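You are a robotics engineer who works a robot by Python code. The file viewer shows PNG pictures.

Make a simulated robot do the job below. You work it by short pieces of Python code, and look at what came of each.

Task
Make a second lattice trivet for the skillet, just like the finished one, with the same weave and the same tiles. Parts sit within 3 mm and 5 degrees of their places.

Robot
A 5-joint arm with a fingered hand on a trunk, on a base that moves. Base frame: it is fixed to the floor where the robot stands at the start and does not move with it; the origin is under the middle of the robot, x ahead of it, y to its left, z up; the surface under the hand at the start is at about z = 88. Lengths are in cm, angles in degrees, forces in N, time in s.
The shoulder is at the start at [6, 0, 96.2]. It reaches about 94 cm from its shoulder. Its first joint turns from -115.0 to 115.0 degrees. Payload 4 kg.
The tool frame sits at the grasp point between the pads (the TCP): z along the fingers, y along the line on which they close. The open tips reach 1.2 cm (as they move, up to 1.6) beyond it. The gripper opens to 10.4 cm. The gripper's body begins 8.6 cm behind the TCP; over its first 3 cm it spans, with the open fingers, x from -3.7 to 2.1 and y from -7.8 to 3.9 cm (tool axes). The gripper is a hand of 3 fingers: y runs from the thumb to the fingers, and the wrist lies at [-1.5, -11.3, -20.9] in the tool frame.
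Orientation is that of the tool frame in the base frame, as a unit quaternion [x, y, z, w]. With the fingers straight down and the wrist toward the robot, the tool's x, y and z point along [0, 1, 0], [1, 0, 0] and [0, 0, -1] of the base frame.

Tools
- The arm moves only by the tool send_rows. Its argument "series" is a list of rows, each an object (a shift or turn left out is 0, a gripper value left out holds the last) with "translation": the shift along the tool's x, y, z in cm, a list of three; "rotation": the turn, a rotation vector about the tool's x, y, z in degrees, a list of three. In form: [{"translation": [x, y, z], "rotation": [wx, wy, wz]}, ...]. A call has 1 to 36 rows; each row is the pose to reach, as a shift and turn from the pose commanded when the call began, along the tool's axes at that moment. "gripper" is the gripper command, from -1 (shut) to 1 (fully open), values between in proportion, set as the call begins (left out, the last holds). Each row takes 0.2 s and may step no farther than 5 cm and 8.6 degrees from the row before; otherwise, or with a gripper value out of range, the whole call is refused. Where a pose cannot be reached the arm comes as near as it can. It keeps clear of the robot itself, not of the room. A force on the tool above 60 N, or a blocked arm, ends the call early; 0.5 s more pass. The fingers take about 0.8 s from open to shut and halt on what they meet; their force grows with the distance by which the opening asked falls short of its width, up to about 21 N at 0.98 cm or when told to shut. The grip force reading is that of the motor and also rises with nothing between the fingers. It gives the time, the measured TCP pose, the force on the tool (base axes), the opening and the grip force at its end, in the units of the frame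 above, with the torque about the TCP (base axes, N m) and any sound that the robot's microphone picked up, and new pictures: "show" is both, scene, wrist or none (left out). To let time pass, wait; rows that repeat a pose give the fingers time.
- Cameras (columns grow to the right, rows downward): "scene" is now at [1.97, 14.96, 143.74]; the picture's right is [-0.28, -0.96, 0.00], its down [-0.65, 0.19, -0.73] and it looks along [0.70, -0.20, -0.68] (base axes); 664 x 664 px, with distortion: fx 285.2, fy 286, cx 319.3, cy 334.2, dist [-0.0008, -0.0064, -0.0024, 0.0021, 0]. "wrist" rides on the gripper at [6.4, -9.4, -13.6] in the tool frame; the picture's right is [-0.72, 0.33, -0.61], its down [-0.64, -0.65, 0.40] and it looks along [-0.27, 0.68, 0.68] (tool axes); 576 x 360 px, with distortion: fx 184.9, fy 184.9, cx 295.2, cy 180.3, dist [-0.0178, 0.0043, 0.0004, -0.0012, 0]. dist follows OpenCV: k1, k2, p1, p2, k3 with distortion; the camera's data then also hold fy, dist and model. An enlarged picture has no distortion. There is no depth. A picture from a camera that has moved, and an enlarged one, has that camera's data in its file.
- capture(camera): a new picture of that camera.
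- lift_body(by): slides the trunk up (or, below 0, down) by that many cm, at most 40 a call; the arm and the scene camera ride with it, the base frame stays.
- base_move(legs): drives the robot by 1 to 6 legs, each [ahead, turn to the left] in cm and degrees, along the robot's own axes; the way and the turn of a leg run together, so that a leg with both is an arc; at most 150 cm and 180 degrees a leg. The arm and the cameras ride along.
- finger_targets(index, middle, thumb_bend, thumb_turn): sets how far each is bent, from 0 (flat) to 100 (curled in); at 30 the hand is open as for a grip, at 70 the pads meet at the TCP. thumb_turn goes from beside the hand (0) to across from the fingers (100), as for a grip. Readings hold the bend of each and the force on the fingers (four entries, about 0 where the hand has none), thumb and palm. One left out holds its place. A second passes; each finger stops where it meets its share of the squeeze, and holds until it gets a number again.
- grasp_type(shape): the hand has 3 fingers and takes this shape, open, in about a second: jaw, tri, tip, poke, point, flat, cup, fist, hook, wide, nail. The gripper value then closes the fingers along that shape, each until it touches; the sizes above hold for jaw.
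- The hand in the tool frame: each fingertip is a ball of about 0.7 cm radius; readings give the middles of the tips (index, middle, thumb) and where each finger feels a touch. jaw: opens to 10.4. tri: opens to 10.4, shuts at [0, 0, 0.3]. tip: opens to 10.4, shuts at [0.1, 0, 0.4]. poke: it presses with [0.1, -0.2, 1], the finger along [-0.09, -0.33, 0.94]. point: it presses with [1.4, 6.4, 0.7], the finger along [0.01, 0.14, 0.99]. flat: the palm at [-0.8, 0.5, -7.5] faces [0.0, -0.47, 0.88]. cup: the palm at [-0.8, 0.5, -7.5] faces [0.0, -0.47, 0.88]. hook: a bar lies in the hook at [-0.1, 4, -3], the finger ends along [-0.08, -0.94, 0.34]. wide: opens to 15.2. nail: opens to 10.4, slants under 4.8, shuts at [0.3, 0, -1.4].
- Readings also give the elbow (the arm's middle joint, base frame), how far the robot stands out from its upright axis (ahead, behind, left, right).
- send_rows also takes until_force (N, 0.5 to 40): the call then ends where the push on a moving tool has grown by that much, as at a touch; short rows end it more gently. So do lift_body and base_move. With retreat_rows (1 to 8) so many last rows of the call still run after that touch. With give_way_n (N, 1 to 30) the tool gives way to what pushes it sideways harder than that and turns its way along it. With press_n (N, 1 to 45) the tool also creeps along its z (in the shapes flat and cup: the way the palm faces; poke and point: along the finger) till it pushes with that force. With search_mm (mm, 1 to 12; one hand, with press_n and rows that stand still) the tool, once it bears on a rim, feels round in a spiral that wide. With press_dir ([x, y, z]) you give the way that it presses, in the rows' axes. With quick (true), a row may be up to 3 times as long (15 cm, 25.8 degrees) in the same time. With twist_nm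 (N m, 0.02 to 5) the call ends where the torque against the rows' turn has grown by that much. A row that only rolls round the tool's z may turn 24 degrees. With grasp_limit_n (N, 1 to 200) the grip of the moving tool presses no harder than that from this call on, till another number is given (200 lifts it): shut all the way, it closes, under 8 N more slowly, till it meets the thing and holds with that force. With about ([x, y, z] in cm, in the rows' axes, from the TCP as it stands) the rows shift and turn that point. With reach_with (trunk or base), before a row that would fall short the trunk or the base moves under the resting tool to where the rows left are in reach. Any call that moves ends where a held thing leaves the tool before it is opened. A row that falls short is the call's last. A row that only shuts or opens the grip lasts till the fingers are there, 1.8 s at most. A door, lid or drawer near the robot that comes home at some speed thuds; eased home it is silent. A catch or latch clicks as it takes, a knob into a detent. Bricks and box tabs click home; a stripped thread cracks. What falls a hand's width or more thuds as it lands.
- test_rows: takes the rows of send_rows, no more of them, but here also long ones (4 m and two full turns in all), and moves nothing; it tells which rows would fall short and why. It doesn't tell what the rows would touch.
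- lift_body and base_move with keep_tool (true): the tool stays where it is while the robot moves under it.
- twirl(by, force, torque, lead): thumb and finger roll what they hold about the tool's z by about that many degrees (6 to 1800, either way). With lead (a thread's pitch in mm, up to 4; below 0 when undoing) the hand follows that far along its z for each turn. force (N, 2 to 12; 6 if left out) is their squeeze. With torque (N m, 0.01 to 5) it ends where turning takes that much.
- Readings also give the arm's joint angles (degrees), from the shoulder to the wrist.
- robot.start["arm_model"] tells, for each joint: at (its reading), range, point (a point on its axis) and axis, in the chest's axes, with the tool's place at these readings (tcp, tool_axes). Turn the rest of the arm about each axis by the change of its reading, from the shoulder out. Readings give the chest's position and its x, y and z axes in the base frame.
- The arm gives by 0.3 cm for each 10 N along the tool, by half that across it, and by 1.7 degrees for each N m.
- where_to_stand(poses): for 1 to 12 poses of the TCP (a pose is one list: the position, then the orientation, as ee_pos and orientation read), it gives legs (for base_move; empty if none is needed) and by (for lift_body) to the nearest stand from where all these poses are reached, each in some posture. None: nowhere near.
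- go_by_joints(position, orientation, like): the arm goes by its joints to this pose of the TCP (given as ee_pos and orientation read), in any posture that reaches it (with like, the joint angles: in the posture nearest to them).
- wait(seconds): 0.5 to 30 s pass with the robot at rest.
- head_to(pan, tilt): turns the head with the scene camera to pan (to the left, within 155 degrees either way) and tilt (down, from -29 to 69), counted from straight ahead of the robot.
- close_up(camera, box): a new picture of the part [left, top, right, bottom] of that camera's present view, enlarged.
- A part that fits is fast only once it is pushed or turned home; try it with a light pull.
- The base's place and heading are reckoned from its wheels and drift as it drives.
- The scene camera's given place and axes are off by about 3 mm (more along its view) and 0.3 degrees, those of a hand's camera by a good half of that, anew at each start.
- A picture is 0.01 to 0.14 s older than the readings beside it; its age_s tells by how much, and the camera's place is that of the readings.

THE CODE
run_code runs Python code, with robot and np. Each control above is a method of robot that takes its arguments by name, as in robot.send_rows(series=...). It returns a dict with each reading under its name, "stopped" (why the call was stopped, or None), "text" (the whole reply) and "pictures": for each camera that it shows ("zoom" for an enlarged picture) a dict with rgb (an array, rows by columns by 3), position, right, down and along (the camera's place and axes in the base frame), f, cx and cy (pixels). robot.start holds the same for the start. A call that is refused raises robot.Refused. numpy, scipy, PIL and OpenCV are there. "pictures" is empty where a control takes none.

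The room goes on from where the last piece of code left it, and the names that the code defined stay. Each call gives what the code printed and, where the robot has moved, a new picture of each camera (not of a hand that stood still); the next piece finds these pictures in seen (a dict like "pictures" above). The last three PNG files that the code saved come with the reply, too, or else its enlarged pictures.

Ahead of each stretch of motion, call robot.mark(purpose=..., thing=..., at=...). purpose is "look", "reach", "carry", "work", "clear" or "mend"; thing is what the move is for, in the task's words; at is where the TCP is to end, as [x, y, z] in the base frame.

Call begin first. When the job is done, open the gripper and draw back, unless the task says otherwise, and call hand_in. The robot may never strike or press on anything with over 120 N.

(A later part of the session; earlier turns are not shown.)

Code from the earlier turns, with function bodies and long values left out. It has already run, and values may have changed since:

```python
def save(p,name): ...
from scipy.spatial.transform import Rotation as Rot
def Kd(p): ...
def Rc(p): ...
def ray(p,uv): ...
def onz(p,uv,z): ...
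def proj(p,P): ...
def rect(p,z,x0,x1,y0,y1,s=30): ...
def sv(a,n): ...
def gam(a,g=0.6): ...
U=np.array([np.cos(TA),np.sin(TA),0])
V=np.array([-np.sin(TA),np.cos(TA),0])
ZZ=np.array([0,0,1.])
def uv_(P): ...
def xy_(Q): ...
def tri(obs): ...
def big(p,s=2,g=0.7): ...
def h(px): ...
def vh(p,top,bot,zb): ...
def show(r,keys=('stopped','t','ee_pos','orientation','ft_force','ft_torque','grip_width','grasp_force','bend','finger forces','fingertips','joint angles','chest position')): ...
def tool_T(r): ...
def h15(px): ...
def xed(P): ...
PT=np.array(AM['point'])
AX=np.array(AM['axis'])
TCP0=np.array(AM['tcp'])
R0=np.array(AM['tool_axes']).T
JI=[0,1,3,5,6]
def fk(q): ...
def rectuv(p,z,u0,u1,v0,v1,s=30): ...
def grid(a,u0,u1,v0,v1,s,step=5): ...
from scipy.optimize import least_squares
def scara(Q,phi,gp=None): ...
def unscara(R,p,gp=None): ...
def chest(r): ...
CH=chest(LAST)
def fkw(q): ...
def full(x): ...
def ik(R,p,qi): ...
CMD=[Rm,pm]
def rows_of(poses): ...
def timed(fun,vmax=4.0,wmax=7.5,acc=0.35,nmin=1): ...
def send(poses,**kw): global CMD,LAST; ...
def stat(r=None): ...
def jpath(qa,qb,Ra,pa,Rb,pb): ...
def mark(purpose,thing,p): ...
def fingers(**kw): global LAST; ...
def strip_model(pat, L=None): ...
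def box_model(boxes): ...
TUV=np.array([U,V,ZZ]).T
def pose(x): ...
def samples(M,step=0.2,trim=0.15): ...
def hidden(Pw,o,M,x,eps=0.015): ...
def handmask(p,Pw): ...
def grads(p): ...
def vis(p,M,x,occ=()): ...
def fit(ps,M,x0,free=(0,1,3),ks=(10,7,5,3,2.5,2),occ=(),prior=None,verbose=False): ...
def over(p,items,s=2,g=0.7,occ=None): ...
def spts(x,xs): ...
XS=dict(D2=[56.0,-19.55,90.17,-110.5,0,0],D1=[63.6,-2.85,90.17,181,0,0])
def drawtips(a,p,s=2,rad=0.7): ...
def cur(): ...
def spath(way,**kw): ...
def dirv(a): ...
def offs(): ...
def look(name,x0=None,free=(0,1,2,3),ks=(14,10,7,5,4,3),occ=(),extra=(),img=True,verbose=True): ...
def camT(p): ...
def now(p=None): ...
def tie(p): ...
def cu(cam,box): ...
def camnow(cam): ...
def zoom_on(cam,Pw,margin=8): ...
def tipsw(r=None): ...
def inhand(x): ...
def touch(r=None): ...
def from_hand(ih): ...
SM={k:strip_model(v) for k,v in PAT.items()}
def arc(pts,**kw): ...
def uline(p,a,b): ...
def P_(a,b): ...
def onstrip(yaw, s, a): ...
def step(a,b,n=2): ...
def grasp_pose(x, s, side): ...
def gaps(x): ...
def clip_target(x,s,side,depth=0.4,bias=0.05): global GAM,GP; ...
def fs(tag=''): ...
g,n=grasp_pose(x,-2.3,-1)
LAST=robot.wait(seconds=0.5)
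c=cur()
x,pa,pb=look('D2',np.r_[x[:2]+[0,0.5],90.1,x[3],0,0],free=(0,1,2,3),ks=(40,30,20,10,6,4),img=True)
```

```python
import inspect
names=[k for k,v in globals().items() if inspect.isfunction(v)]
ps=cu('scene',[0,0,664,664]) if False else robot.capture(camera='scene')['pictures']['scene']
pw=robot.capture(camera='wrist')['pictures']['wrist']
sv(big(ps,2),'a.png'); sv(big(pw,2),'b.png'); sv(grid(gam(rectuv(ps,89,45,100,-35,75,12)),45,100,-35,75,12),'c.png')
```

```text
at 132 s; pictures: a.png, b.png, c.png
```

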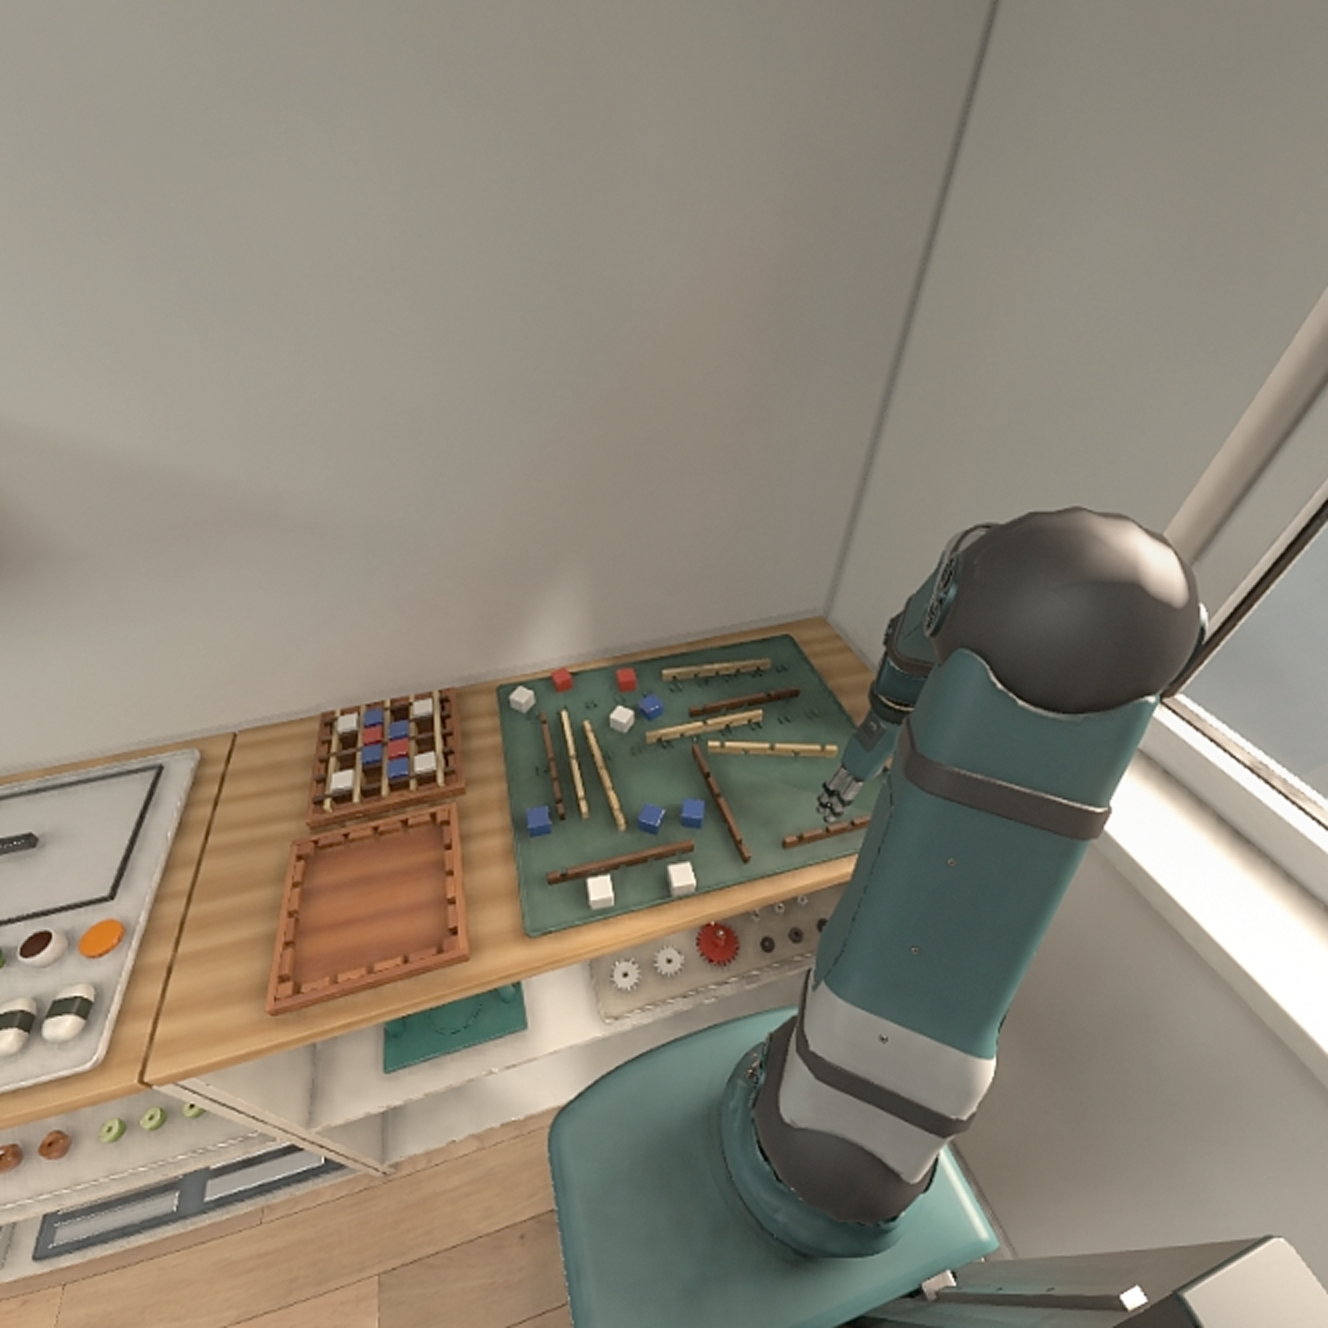

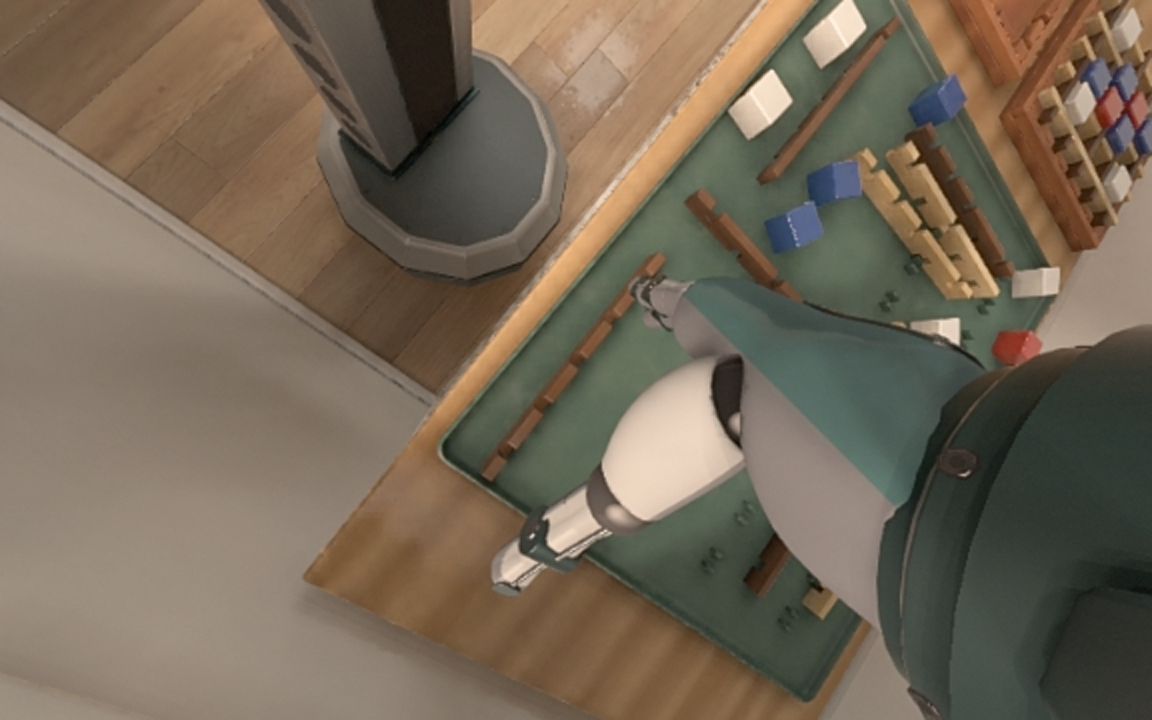

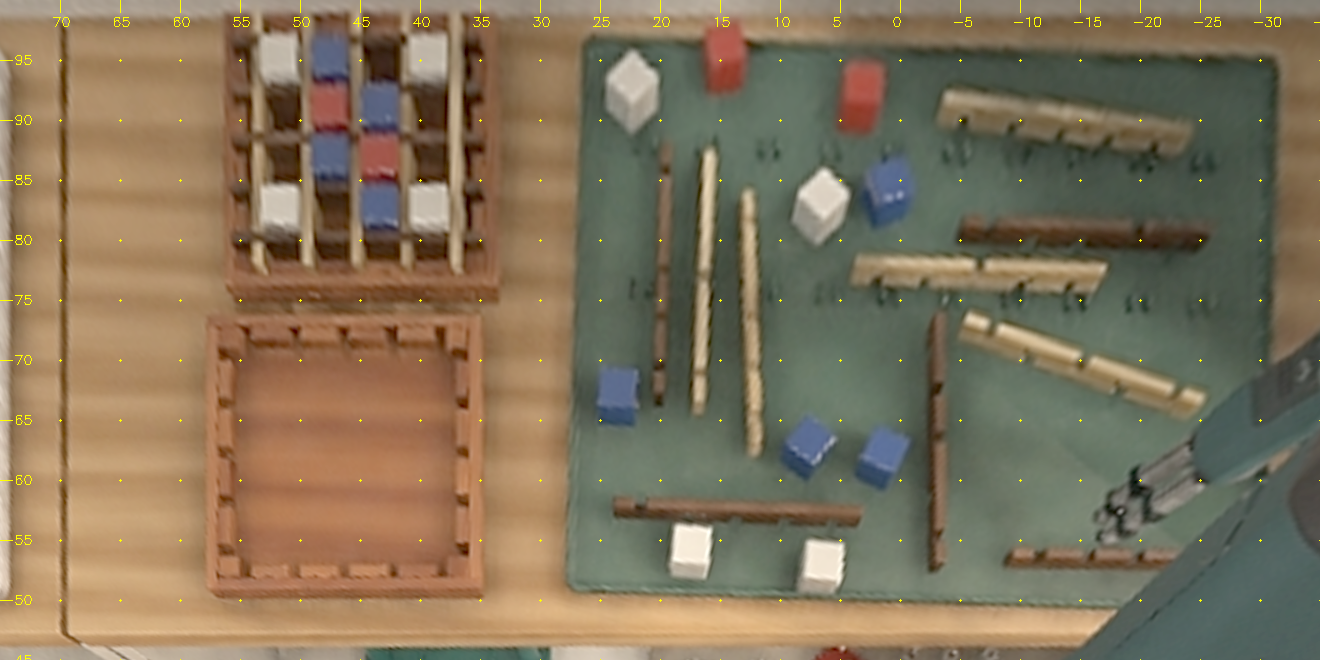

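```python
pw['cam']='wrist'
print('dodecagon centre on floor', uv_(onz(pw,[(440/2,165/2)],10)), uv_(onz(pw,[(440/2,165/2)],25)), 'cam',uv_(np.array(pw['position'])))
print('robot centre px',proj(pw,[xy_([16.7,7.2,10]),xy_([16.7,7.2,90])])*2)
PF=[zoom_on('scene',xy_(np.array([[49,33,88],[49,58,88],[74,33,90],[74,58,90.]])),3)]
for (u0,v0) in [(49,33),(49,45),(61,33),(61,45)]:
    PF.append(zoom_on('scene',xy_(np.array([[u0,v0,88],[u0,v0+13,88],[u0+13,v0,90],[u0+13,v0+13,90.]])),2))
print([p['rgb'].shape for p in PF])
sv(big(PF[0],2),'a.png'); sv(big(PF[3],2),'b.png'); sv(big(PF[2],2),'c.png')
```

```text
dodecagon centre on floor [[12.85  7.07 10.  ]] [[17.66  2.95 25.  ]] cam [ 46.79 -21.98 115.83]
robot centre px [[ 452.8   175.57]
 [ 355.52 -442.78]]
[(664, 664, 3), (664, 664, 3), (664, 664, 3), (664, 664, 3), (664, 664, 3)]
at 132 s; pictures: a.png, b.png, c.png
```

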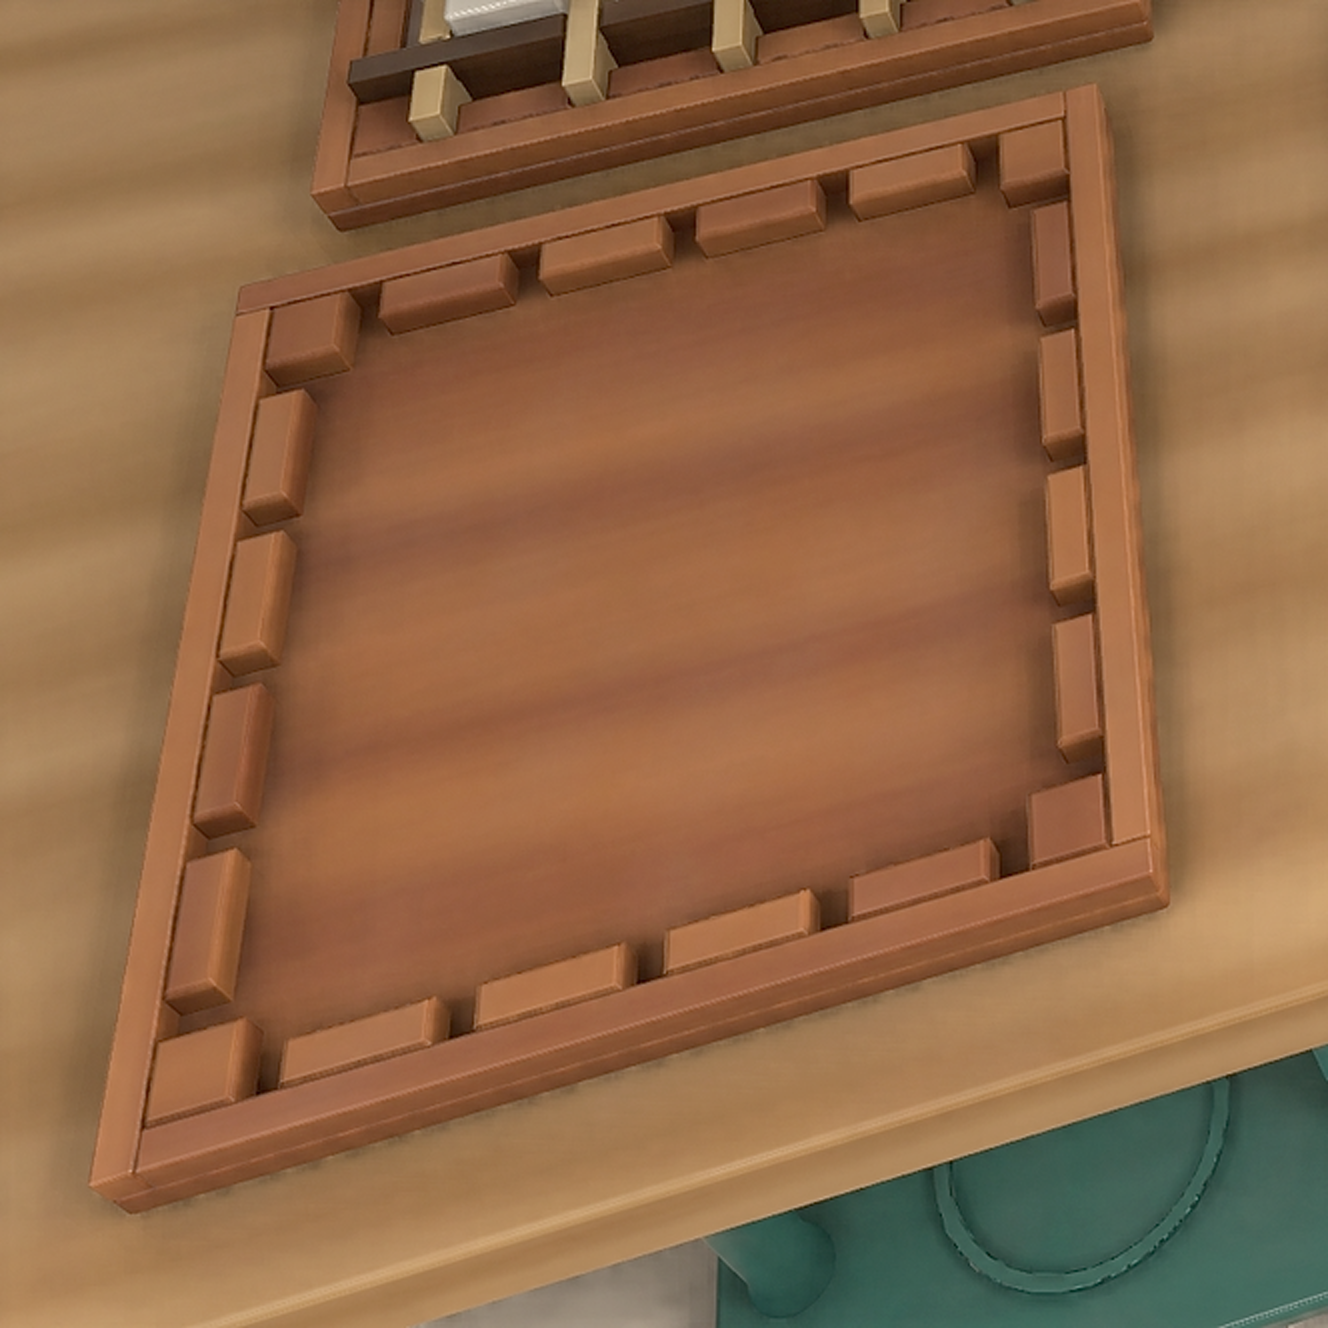

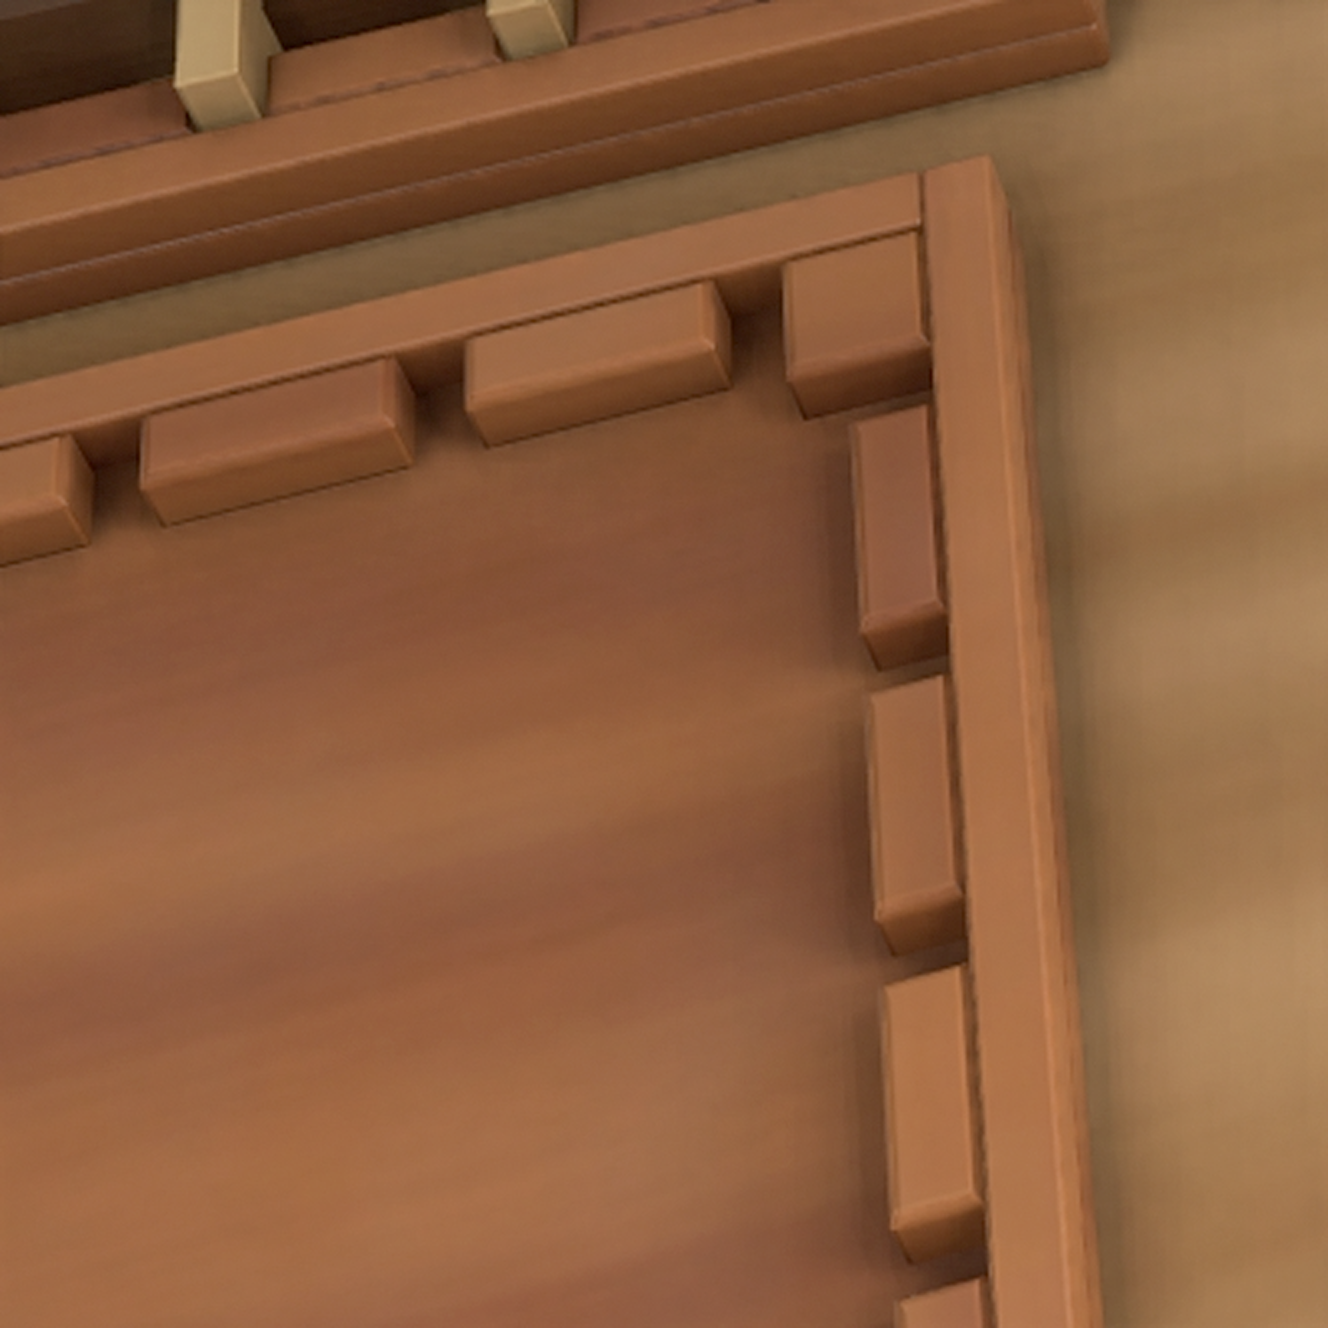

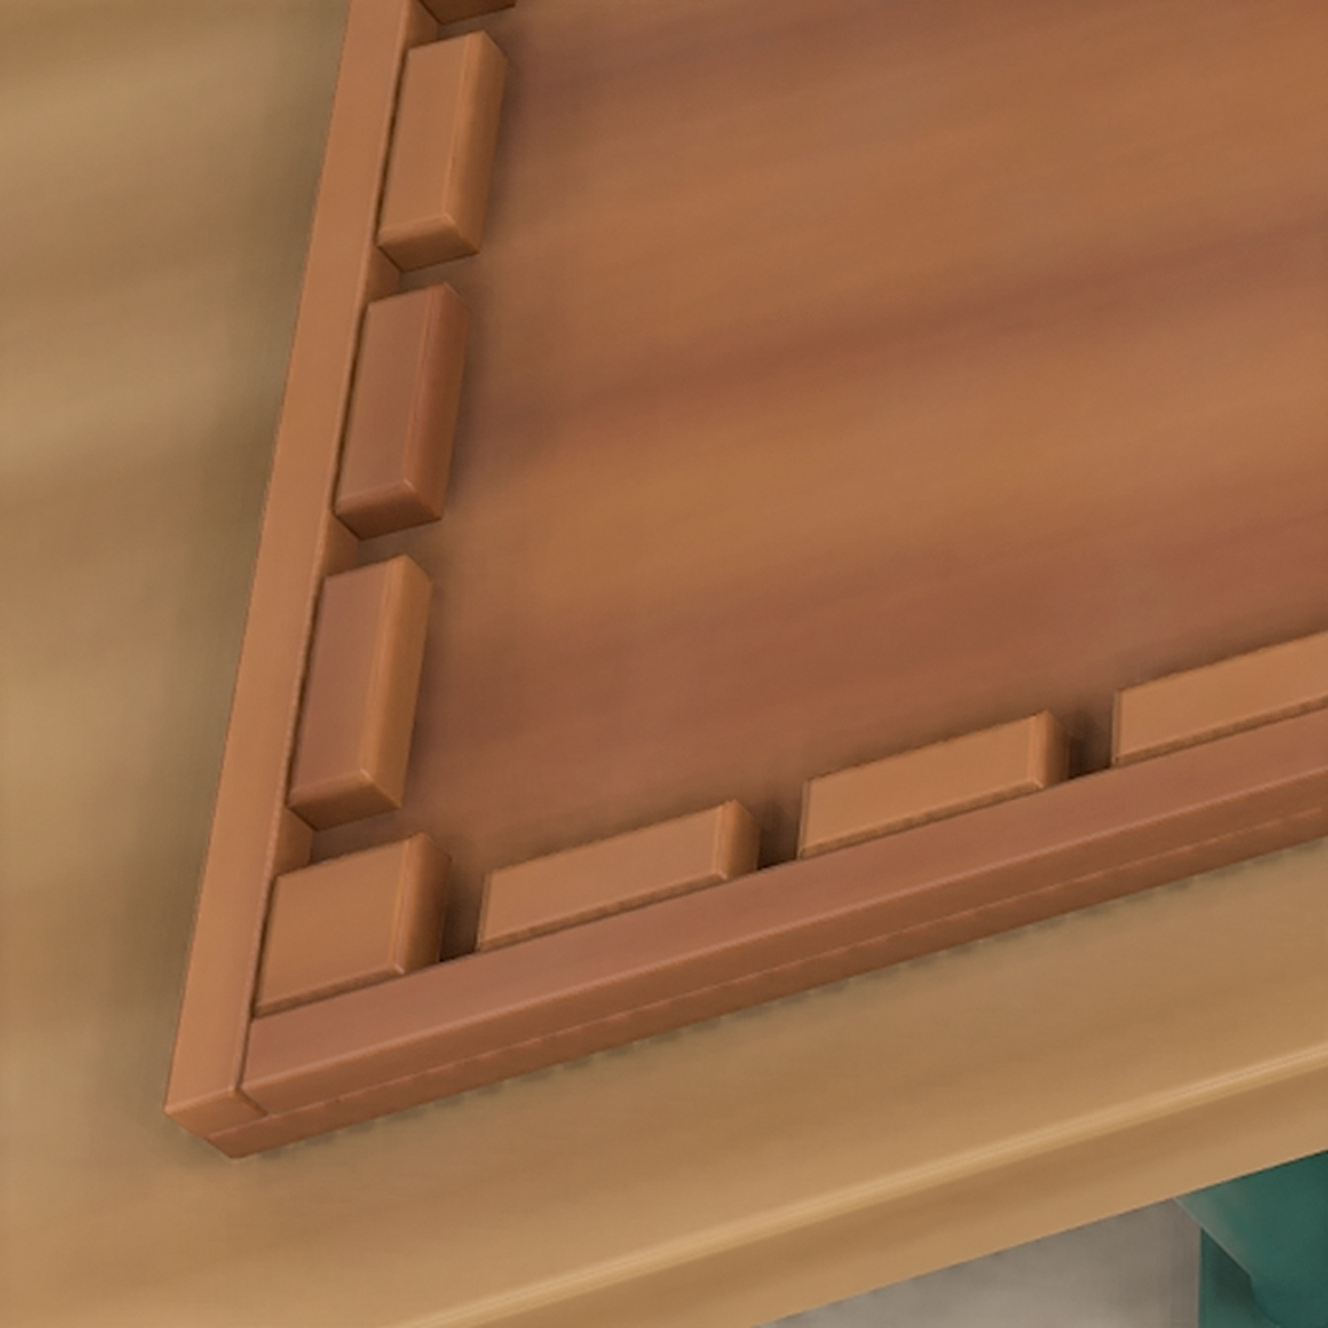

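```python
def fpts(Ho,Hi,Ht,w,hh,hb):
    return [(3,(990,157),(Ho,-Ho,hh)),(3,(920,222),(Hi,-Hi,hh)),(3,(488,446),(Ht,-4-w,0)),(3,(730,386),(Ht,-8+w,0)),(3,(165,526),(Ht,-w,0)),(3,(412,466),(Ht,-4+w,0)),(3,(805,418),(8+w,-8-w,0)),
    (3,(878,670),(4+w,-Ht,0)),(3,(892,956),(w,-Ht,0)),(3,(908,1262),(-4+w,-Ht,0)),(3,(87,547),(Ht,w,0)),
    (2,(165,1108),(-Ho,Ho,hh)),(2,(232,1160),(-Ho,Ho,-hb)),(2,(205,1138),(-Ho,Ho,0)),(2,(400,807),(-8+w,Ht,0)),(2,(316,830),(-8+w,Hi,0)),(2,(440,517),(-4+w,Ht,0)),(2,(358,540),(-4+w,Hi,0)),(2,(478,252),(w,Ht,0)),(2,(400,272),(w,Hi,0)),(2,(250,1020),(-Hi,Hi,hh)),
    (0,(240,287),(Ho,Ho,hh)),(0,(1097,85),(Ho,-Ho,hh)),(0,(1153,877),(-Ho,-Ho,hh)),(0,(90,1185),(-Ho,Ho,hh)),(0,(1169,906),(-Ho,-Ho,-hb)),(0,(131,1214),(-Ho,Ho,-hb)),(0,(1113,843),(-Hi,-Hi,hh)),(0,(270,308),(Hi,Hi,hh))]
def f(y):
    R,t=pose([y[0],y[1],y[2],y[3],0,0]); r=[]
    for k,px,P in fpts(*y[4:]):
        r+=list((proj(PF[k],[R@np.array(P)+t])[0]-(np.array(px)+.5)/2+.5))
    return np.array(r)
s=least_squares(f,[61.4,45.8,88.8,0,11.1,10.3,9.3,0.5,1.1,0.6]); print(s.x,np.abs(s.fun).max(),s.fun.std())
```

```text
[61.44 45.89 89.23  0.03 11.15 10.29  9.21  0.47  1.04  0.92] 2.490073598181425 0.8194819517406345
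at 132 s; pictures: none, as the robot has not moved
```

```python
OO=np.zeros(3)
def uv_(P): P=np.array(P,float)-OO; return np.stack([P@U,P@V,P[...,2]],-1)
def xy_(Q): Q=np.array(Q,float); return Q[...,0:1]*U+Q[...,1:2]*V+Q[...,2:3]*ZZ+OO
def frame_model(Ho=11.15,Hi=10.33,Ht=9.21,w=0.46,hh=1.0,hb=0.9):
    B=[([-Ho,-Ho,-hb],[Ho,Ho,0]),([-Ho,-Ho,0],[-Hi,Ho,hh]),([Hi,-Ho,0],[Ho,Ho,hh]),([-Ho,-Ho,0],[Ho,-Hi,hh]),([-Ho,Hi,0],[Ho,Ho,hh])]
    for c in(-6,-2,2,6):
        a,b=c-2+w,c+2-w
        B+=[([Ht,a,0],[Hi,b,hh]),([-Hi,a,0],[-Ht,b,hh]),([a,Ht,0],[b,Hi,hh]),([a,-Hi,0],[b,-Ht,hh])]
    for s1 in(-1,1):
        for s2 in(-1,1):
            lo=[min(s1*(8+w),s1*Hi),min(s2*(8+w),s2*Hi),0]; hi=[max(s1*(8+w),s1*Hi),max(s2*(8+w),s2*Hi),hh]; B.append((lo,hi))
    E=list(box_model([([-Ho,-Ho,-hb],[Ho,Ho,hh])])['E'])
    for s1 in(-1,1): E+=[([s1*Hi,-Hi,hh],[s1*Hi,Hi,hh]),([-Hi,s1*Hi,hh],[Hi,s1*Hi,hh])]
    for e in box_model(B[5:])['E']:
        e=np.array(e)
        if np.all(np.abs(np.abs(e[:,0])-Hi)<1e-6) or np.all(np.abs(np.abs(e[:,1])-Hi)<1e-6): continue
        E.append(e)
    return dict(E=np.array(E,float),B=np.array(B,float),step=0.3)
FM=frame_model()
XF=fit(PF[1:],FM,[61.44,45.89,89.23,0,0,0],free=(0,1,2,3),ks=(5,4,3,3),verbose=True)
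sv(over(PF[0],[(FM,XF)]),'a.png')
WT=R0.T@(PT[5]-TCP0); AT=R0.T@AX[6]/np.linalg.norm(AX[6]); print(WT,AT)
def wrap(a): return (a+180)%360-180
def handR(nu,th,rho=0):
    y=np.array([np.cos(np.radians(nu)),np.sin(np.radians(nu)),0]); x=np.array([-y[1],y[0],0]); Z=np.array([0,0,1.]); t=np.radians(th)
    R=np.array([np.cos(t)*x-np.sin(t)*Z,y,-np.sin(t)*x-np.cos(t)*Z]).T
    return TUV@Rot.from_rotvec(x*np.radians(rho)).as_matrix()@R
def shoulder(): return CH[0]@PT[1]+CH[1]
def misal(R,p,S=None):
    S=shoulder() if S is None else S
    w=p+R@WT-S; a=R@AT
    return wrap(np.degrees(np.arctan2(a[1],a[0])-np.arctan2(w[1],w[0])))
from scipy.optimize import brentq
GT=np.array([0.1,0,0.4])
def solve_theta(P,nu,flip=False,S=None,gt=None):
    gt=GT if gt is None else gt
    f=lambda th: wrap(misal(handR(nu,th),P-handR(nu,th)@gt,S)-180*flip)
    th=brentq(f,-65,65); R=handR(nu,th); return th,R,P-R@gt
CH=chest(LAST); print('shoulder',uv_(shoulder()))
for s_ in(-2,2):
    Ro,t=pose(XS['D2']); P=t+Ro@np.array([s_,0,-0.8])
    th,R,p=solve_theta(P,XS['D2'][3]+90); q,e=ik(R,p,LAST['joint angles']); print(s_,uv_(P),th,q,e)
```

```text
fit [61.41 45.87 89.26  0.02  0.    0.  ] n 1586 rms 1.00
[ -1.51 -11.34 -20.93] [-0.   0.6  0.8]
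shoulder [ 22.79   7.57 114.06]
-2 [ 53.52 -16.97  89.24] 32.380727694801514 [ 35.93  25.13   0.   147.     0.   -36.92 -46.37] 1.5708884276219723
2 [ 53.46 -20.97  89.24] 38.15116574096781 [ 39.84  28.4    0.   147.     0.   -45.93 -52.52] 0.3606442801590632
at 132 s; pictures: a.png
```

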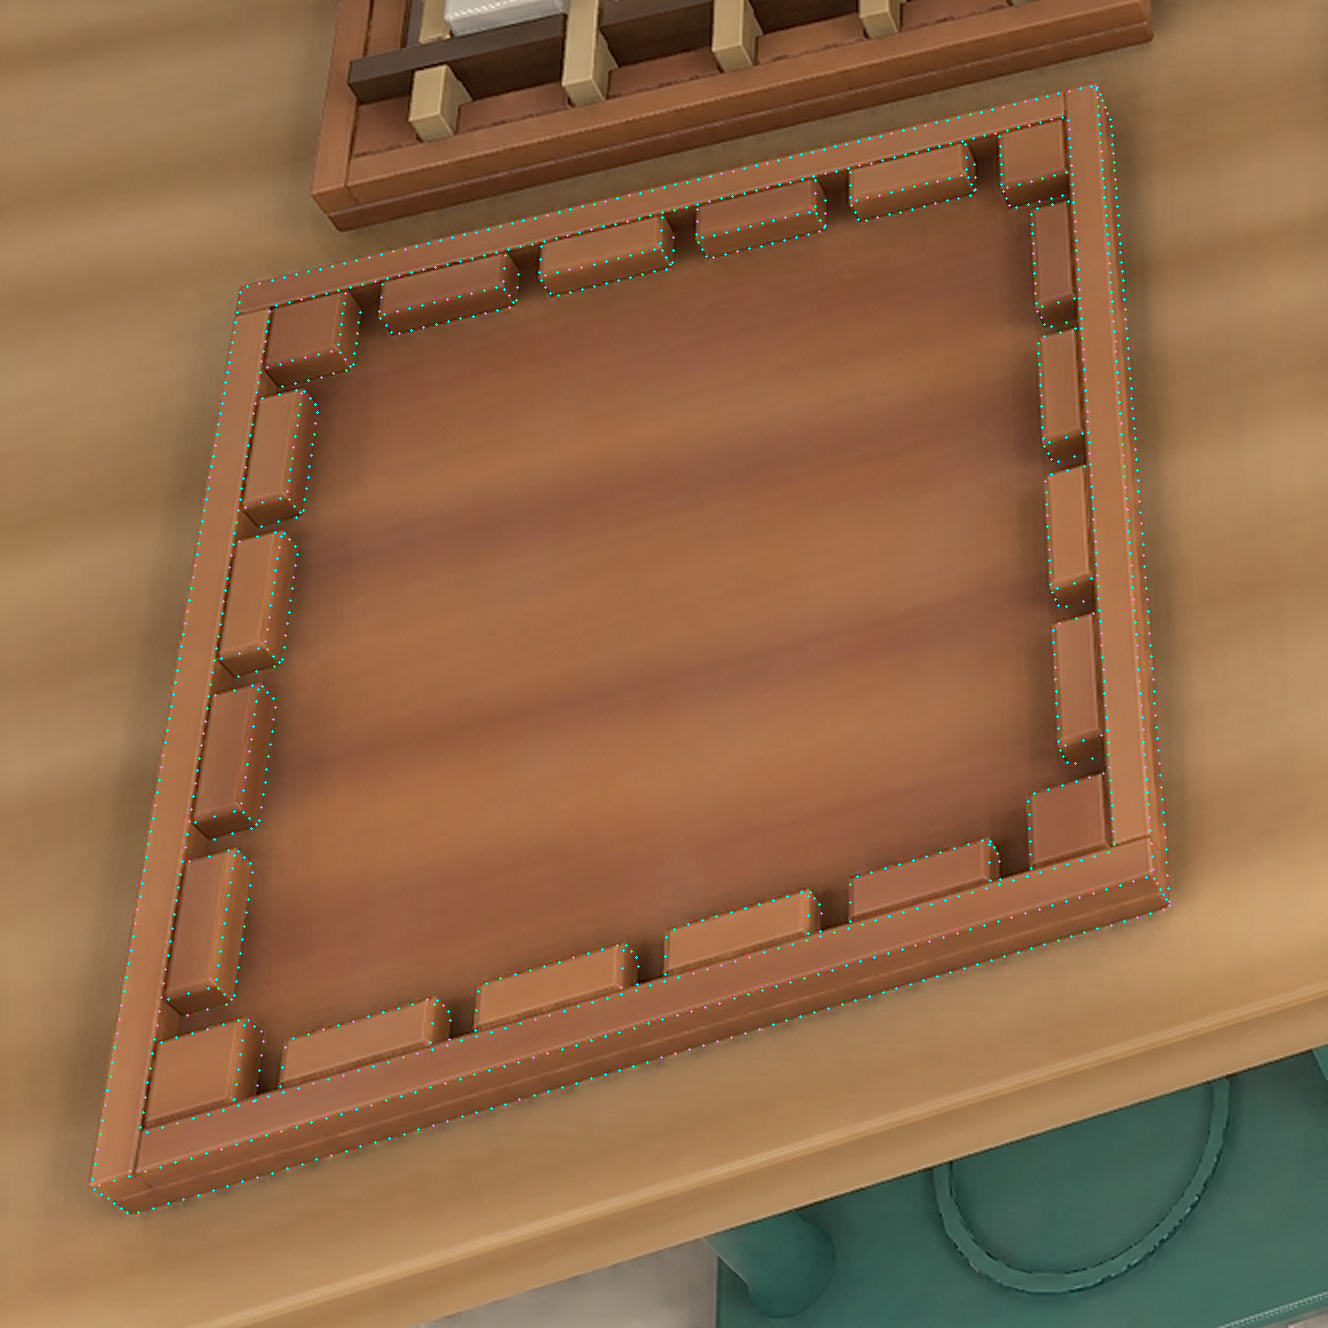

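```python
Ro,t=pose(XS['D2']); P=t+Ro@np.array([2,0,-0.8])
th,R,p=solve_theta(P,XS['D2'][3]+90)
mark('reach','dark strip',p)
r=robot.lift_body(by=5); LAST=r
r=robot.grasp_type(shape='tip'); LAST=r
print(r['text']); CH=chest(r); print(CMD[1], tool_T(r)[1])
```

```text
t: 133.9
ee_pos: [45.17, -35.94, 104.15]
orientation: [0.146, 0.937, -0.313, -0.049]
ft_force: [-0.1, 0.5, 0.3]
ft_torque: [-0.02, 0.01, 0.01]
grip_width: 9.89
grasp_force: 0.0
shape: tip
bend: [29.0, 90.0, 34.0, 98.0]
finger forces: [0.0, 0.0, 0.1, 0.1, 0.1, 0.0]
fingertips: [[0.06, 6.02, 0.15], [-0.9, -0.3, -4.17], [-0.01, -5.94, 0.22]]
joint angles: [39.9, 17.8, 0.0, 117.1, 0.0, 45.2, -127.9]
elbow: [32.13, -10.19, 149.88]
trunk travel left (down, up): [-70.4, 28.6]
robot x, y, heading: [18.04, 2.53, -15.5]
stands out: [43.9, 28.6, 32.6, 36.2]
chest position: [18.32, 2.79, 118.79]
chest axes: [[0.9629, -0.2697, 0.0], [0.2697, 0.9629, 0.0], [0.0, 0.0, 1.0]]
head pan, tilt: [-16.2, 42.9]
[ 45.29 -35.99  99.08] [ 45.17 -35.94 104.15]
at 134 s; pictures: scene, wrist
```

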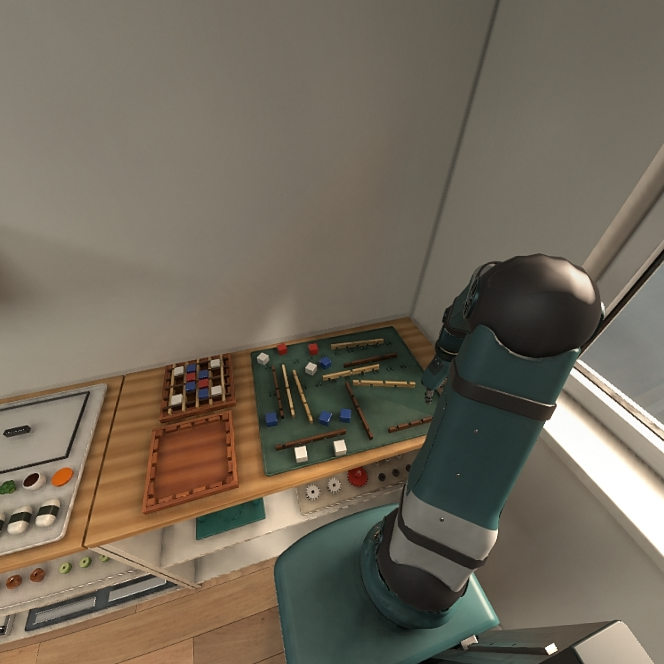

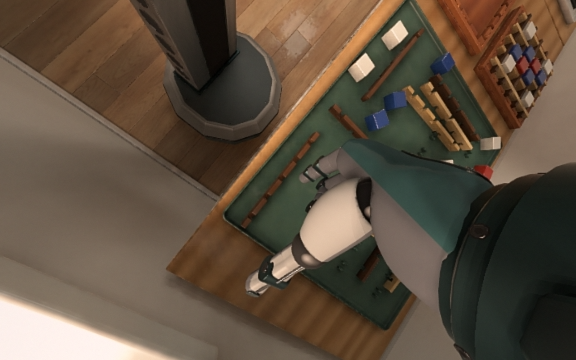

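```python
CMD[1]=CMD[1]+np.array([0,0,5.0])
CHS=[(18.2,2.91,-15.65),(18.32,2.79,-15.65)]
def upd(r):
    global CH,LAST
    LAST=r; A,c=chest(r); CHS.append((c[0],c[1],np.degrees(np.arctan2(A[1,0],A[0,0]))))
    m=np.mean(CHS,0); CH=(Rot.from_euler('z',m[2],degrees=True).as_matrix(),np.array([m[0],m[1],c[2]]))
def send(poses,**kw):
    global LAST,CMD
    while len(poses):
        part,poses=poses[:36],poses[36:]
        r=robot.send_rows(series=rows_of(part),**kw); upd(r)
        if r['stopped']: print('STOPPED',r['stopped']); CMD=list(tool_T(r)); break
        CMD=list(part[-1])
    return r
def angles(R):
    # nu, theta, rho of a tool rotation
    Q=TUV.T@R; y=Q[:,1]; nu=np.degrees(np.arctan2(y[1],y[0])); rho=-np.degrees(np.arcsin(y[2])); th=np.degrees(np.arctan2(-Q[2,0],-Q[2,2])); return np.array([nu,th,rho])
def st(r=None):
    r=r or LAST; R,p=tool_T(r)
    print('t',r['t'],'pinch',uv_(p+R@GT),angles(R),'cmd',uv_(CMD[1]+CMD[0]@GT),angles(CMD[0]),'F',uv_(np.array(r.get('mean force',r['ft_force']))+OO),'q',np.array(r['joint angles'])[JI],'chest z',r['chest position'][2])
    print('   w',r['grip_width'],'gf',r['grasp_force'],'bend',r['bend'],'ff',r['finger forces'],'tips',r['fingertips'],'touch',r.get('touch'),r.get('sound',''))
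def gv(w): return float(np.clip(2*w/10.4-1,-1,1))
upd(LAST); CHS.pop()
th,R,p=solve_theta(P,XS['D2'][3]+90); p1=p+np.array([0,0,3.3])
qa,_=ik(*CMD,LAST['joint angles']); qb,e=ik(R,p1,qa); print(th,qa,qb,e, ik(R,p,qb))
path=timed(jpath(qa,qb,*CMD,R,p1),vmax=4,wmax=8)
for Rk,pk in path: print(uv_(pk+Rk@GT),angles(Rk),(pk+Rk@np.array([0,6,.2]))[2].round(1))
```

```text
38.191040686920196 [  39.65   17.76    0.    117.07    0.     45.17 -127.83] [ 39.85  31.76   0.   147.     0.   -49.73 -52.58] 0.10407417822084068 (array([ 39.85,  39.42,   0.  , 145.03,   0.  , -55.56, -52.58]), np.float64(0.000262864235655254))
[ 53.13 -23.07 103.44] [86.36  0.71 37.43] 100.0
[ 53.27 -23.26 102.48] [81.81  3.   38.53] 98.9
[ 53.48 -23.52 100.97] [73.9   7.28 39.81] 97.3
[ 53.67 -23.72  99.29] [64.04 12.92 40.32] 95.6
[ 53.81 -23.81  97.77] [54.2  18.67 39.63] 94.1
[ 53.9  -23.79  96.42] [44.78 24.09 37.76] 92.9
[ 53.94 -23.68  95.24] [36.11 28.82 34.82] 92.0
[ 53.95 -23.47  94.25] [28.33 32.66 30.96] 91.4
[ 53.92 -23.18  93.45] [21.48 35.55 26.34] 91.0
[ 53.87 -22.81  92.86] [15.46 37.51 21.14] 90.9
[ 53.78 -22.37  92.48] [10.16 38.62 15.48] 91.1
[ 53.68 -21.86  92.33] [ 5.44 38.94  9.48] 91.6
[ 53.56 -21.38  92.38] [ 1.86 38.66  4.32] 92.1
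[ 53.49 -21.08  92.49] [-0.18 38.26  1.17] 92.6
[ 53.46 -20.97  92.54] [-0.84 38.09  0.11] 92.7
at 134 s; pictures: none, as the robot has not moved
```

```python
p1=p+np.array([0,0,2.6]); qb,e=ik(R,p1,qb); print(qb,e)
path=timed(jpath(qa,qb,*CMD,R,p1),vmax=4,wmax=8)
r=send(path,gripper=gv(2.6)); st()
pw=tie(robot.capture(camera='wrist')['pictures']['wrist'])
sv(drawtips(over(pw,[(SM['D2'],XS['D2'])]),pw),'a.png')
pz=zoom_on('scene',[CMD[1]+d for d in np.array([[8,8,10],[-8,-8,-5],[8,-8,10],[-8,8,-5]])]); sv(drawtips(big(pz,2),pz),'b.png')
```

```text
[ 39.85  33.4    0.   146.8    0.   -51.32 -52.58] 0.0002628642356458998
t 137.2 pinch [ 53.33 -20.98  91.85] [-1.03 38.28 -0.07] cmd [ 53.46 -20.97  91.84] [-0.83 38.19 -0.  ] F [ 0.5  -0.69 -0.8 ] q [ 40.   33.5 146.9 -51.7 -52.6] chest z 118.79
   w 2.67 gf 0.1 bend [60.0, 93.0, 60.0, 100.0] ff [0.0, 0.0, 0.1, 0.0, 0.0, 0.0] tips [[-0.02, 2.02, 0.45], [-0.88, -0.41, -4.69], [-0.01, -2.07, 0.25]] touch None
at 137 s; pictures: scene, wrist, a.png, b.png
```

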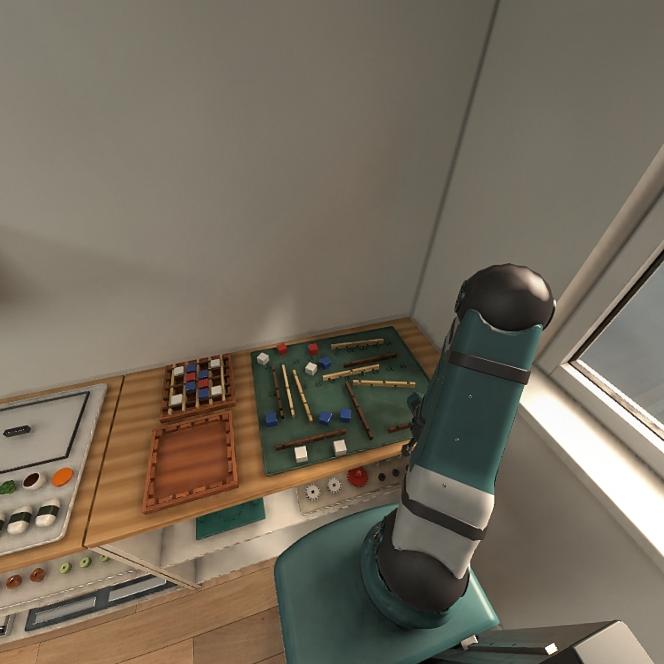

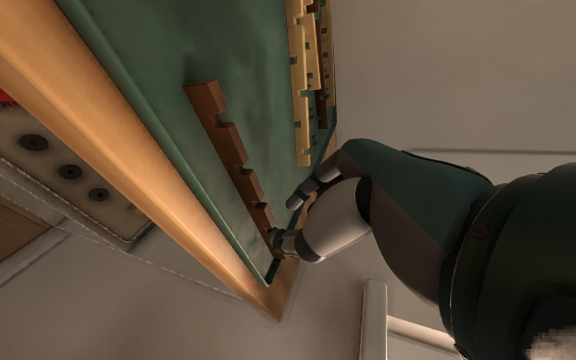

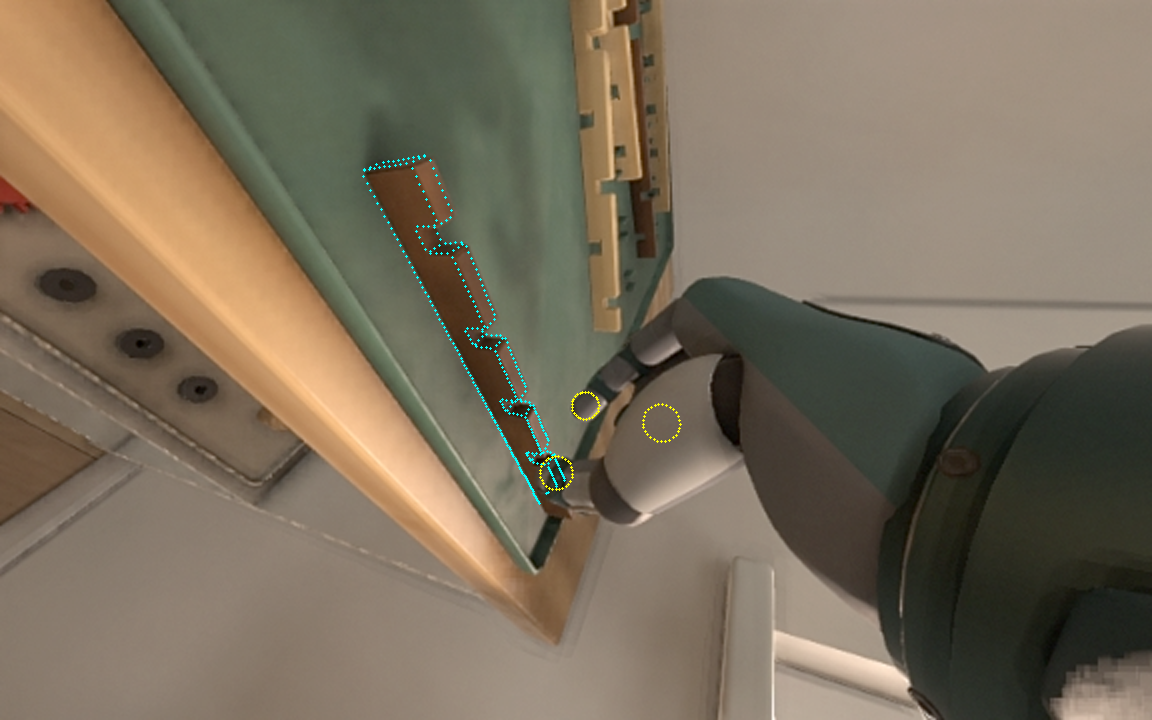

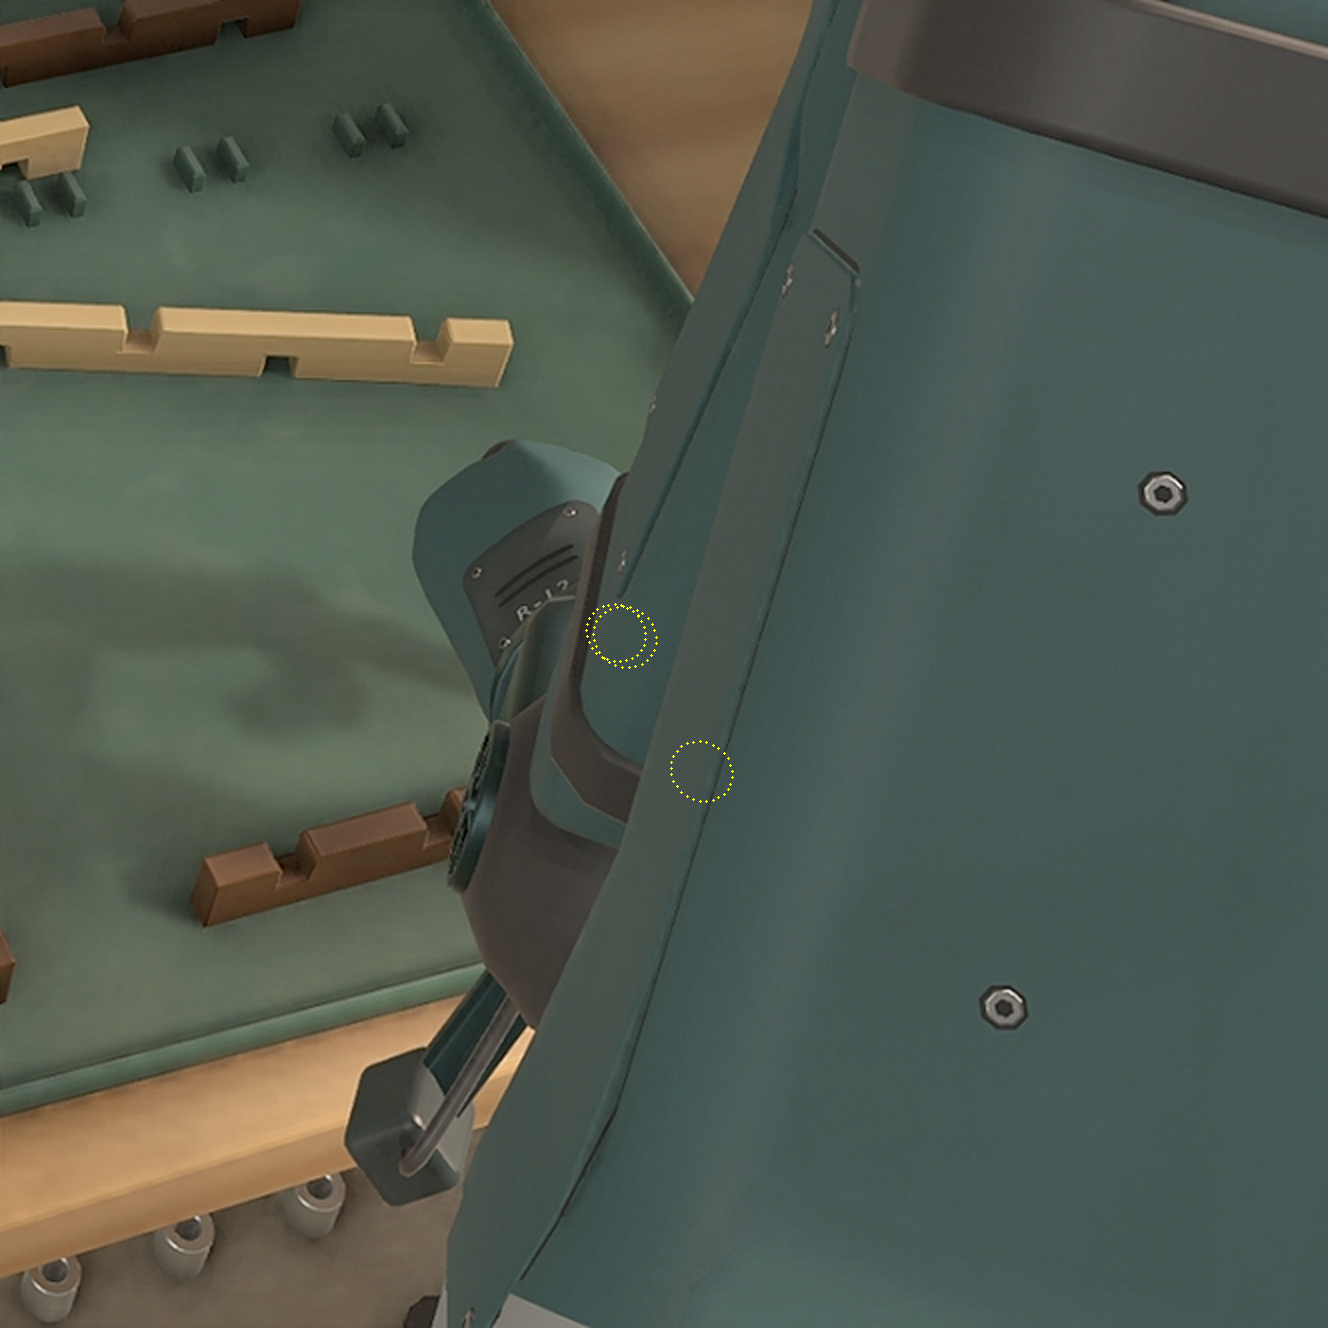

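```python
HAND=np.array([(576,158),(490,178),(405,147),(355,134),(338,144),(312,166),(290,187),(276,200),(274,215),(267,222),(264,236),(269,253),(300,265),(318,267),(372,236),(400,275),(436,318),(445,360),(576,360)],float)
x,pa,pb=look('D2',free=(0,1,2,3))
pz=cu('wrist',[250,150,390,280]); sv(drawtips(big(pz,2),pz),'c.png')
```

```text
fit [ 53.39 -19.03  90.24 -90.87   0.     0.  ] n 327 rms 0.68
at 137 s; pictures: a.png, b.png, c.png
```

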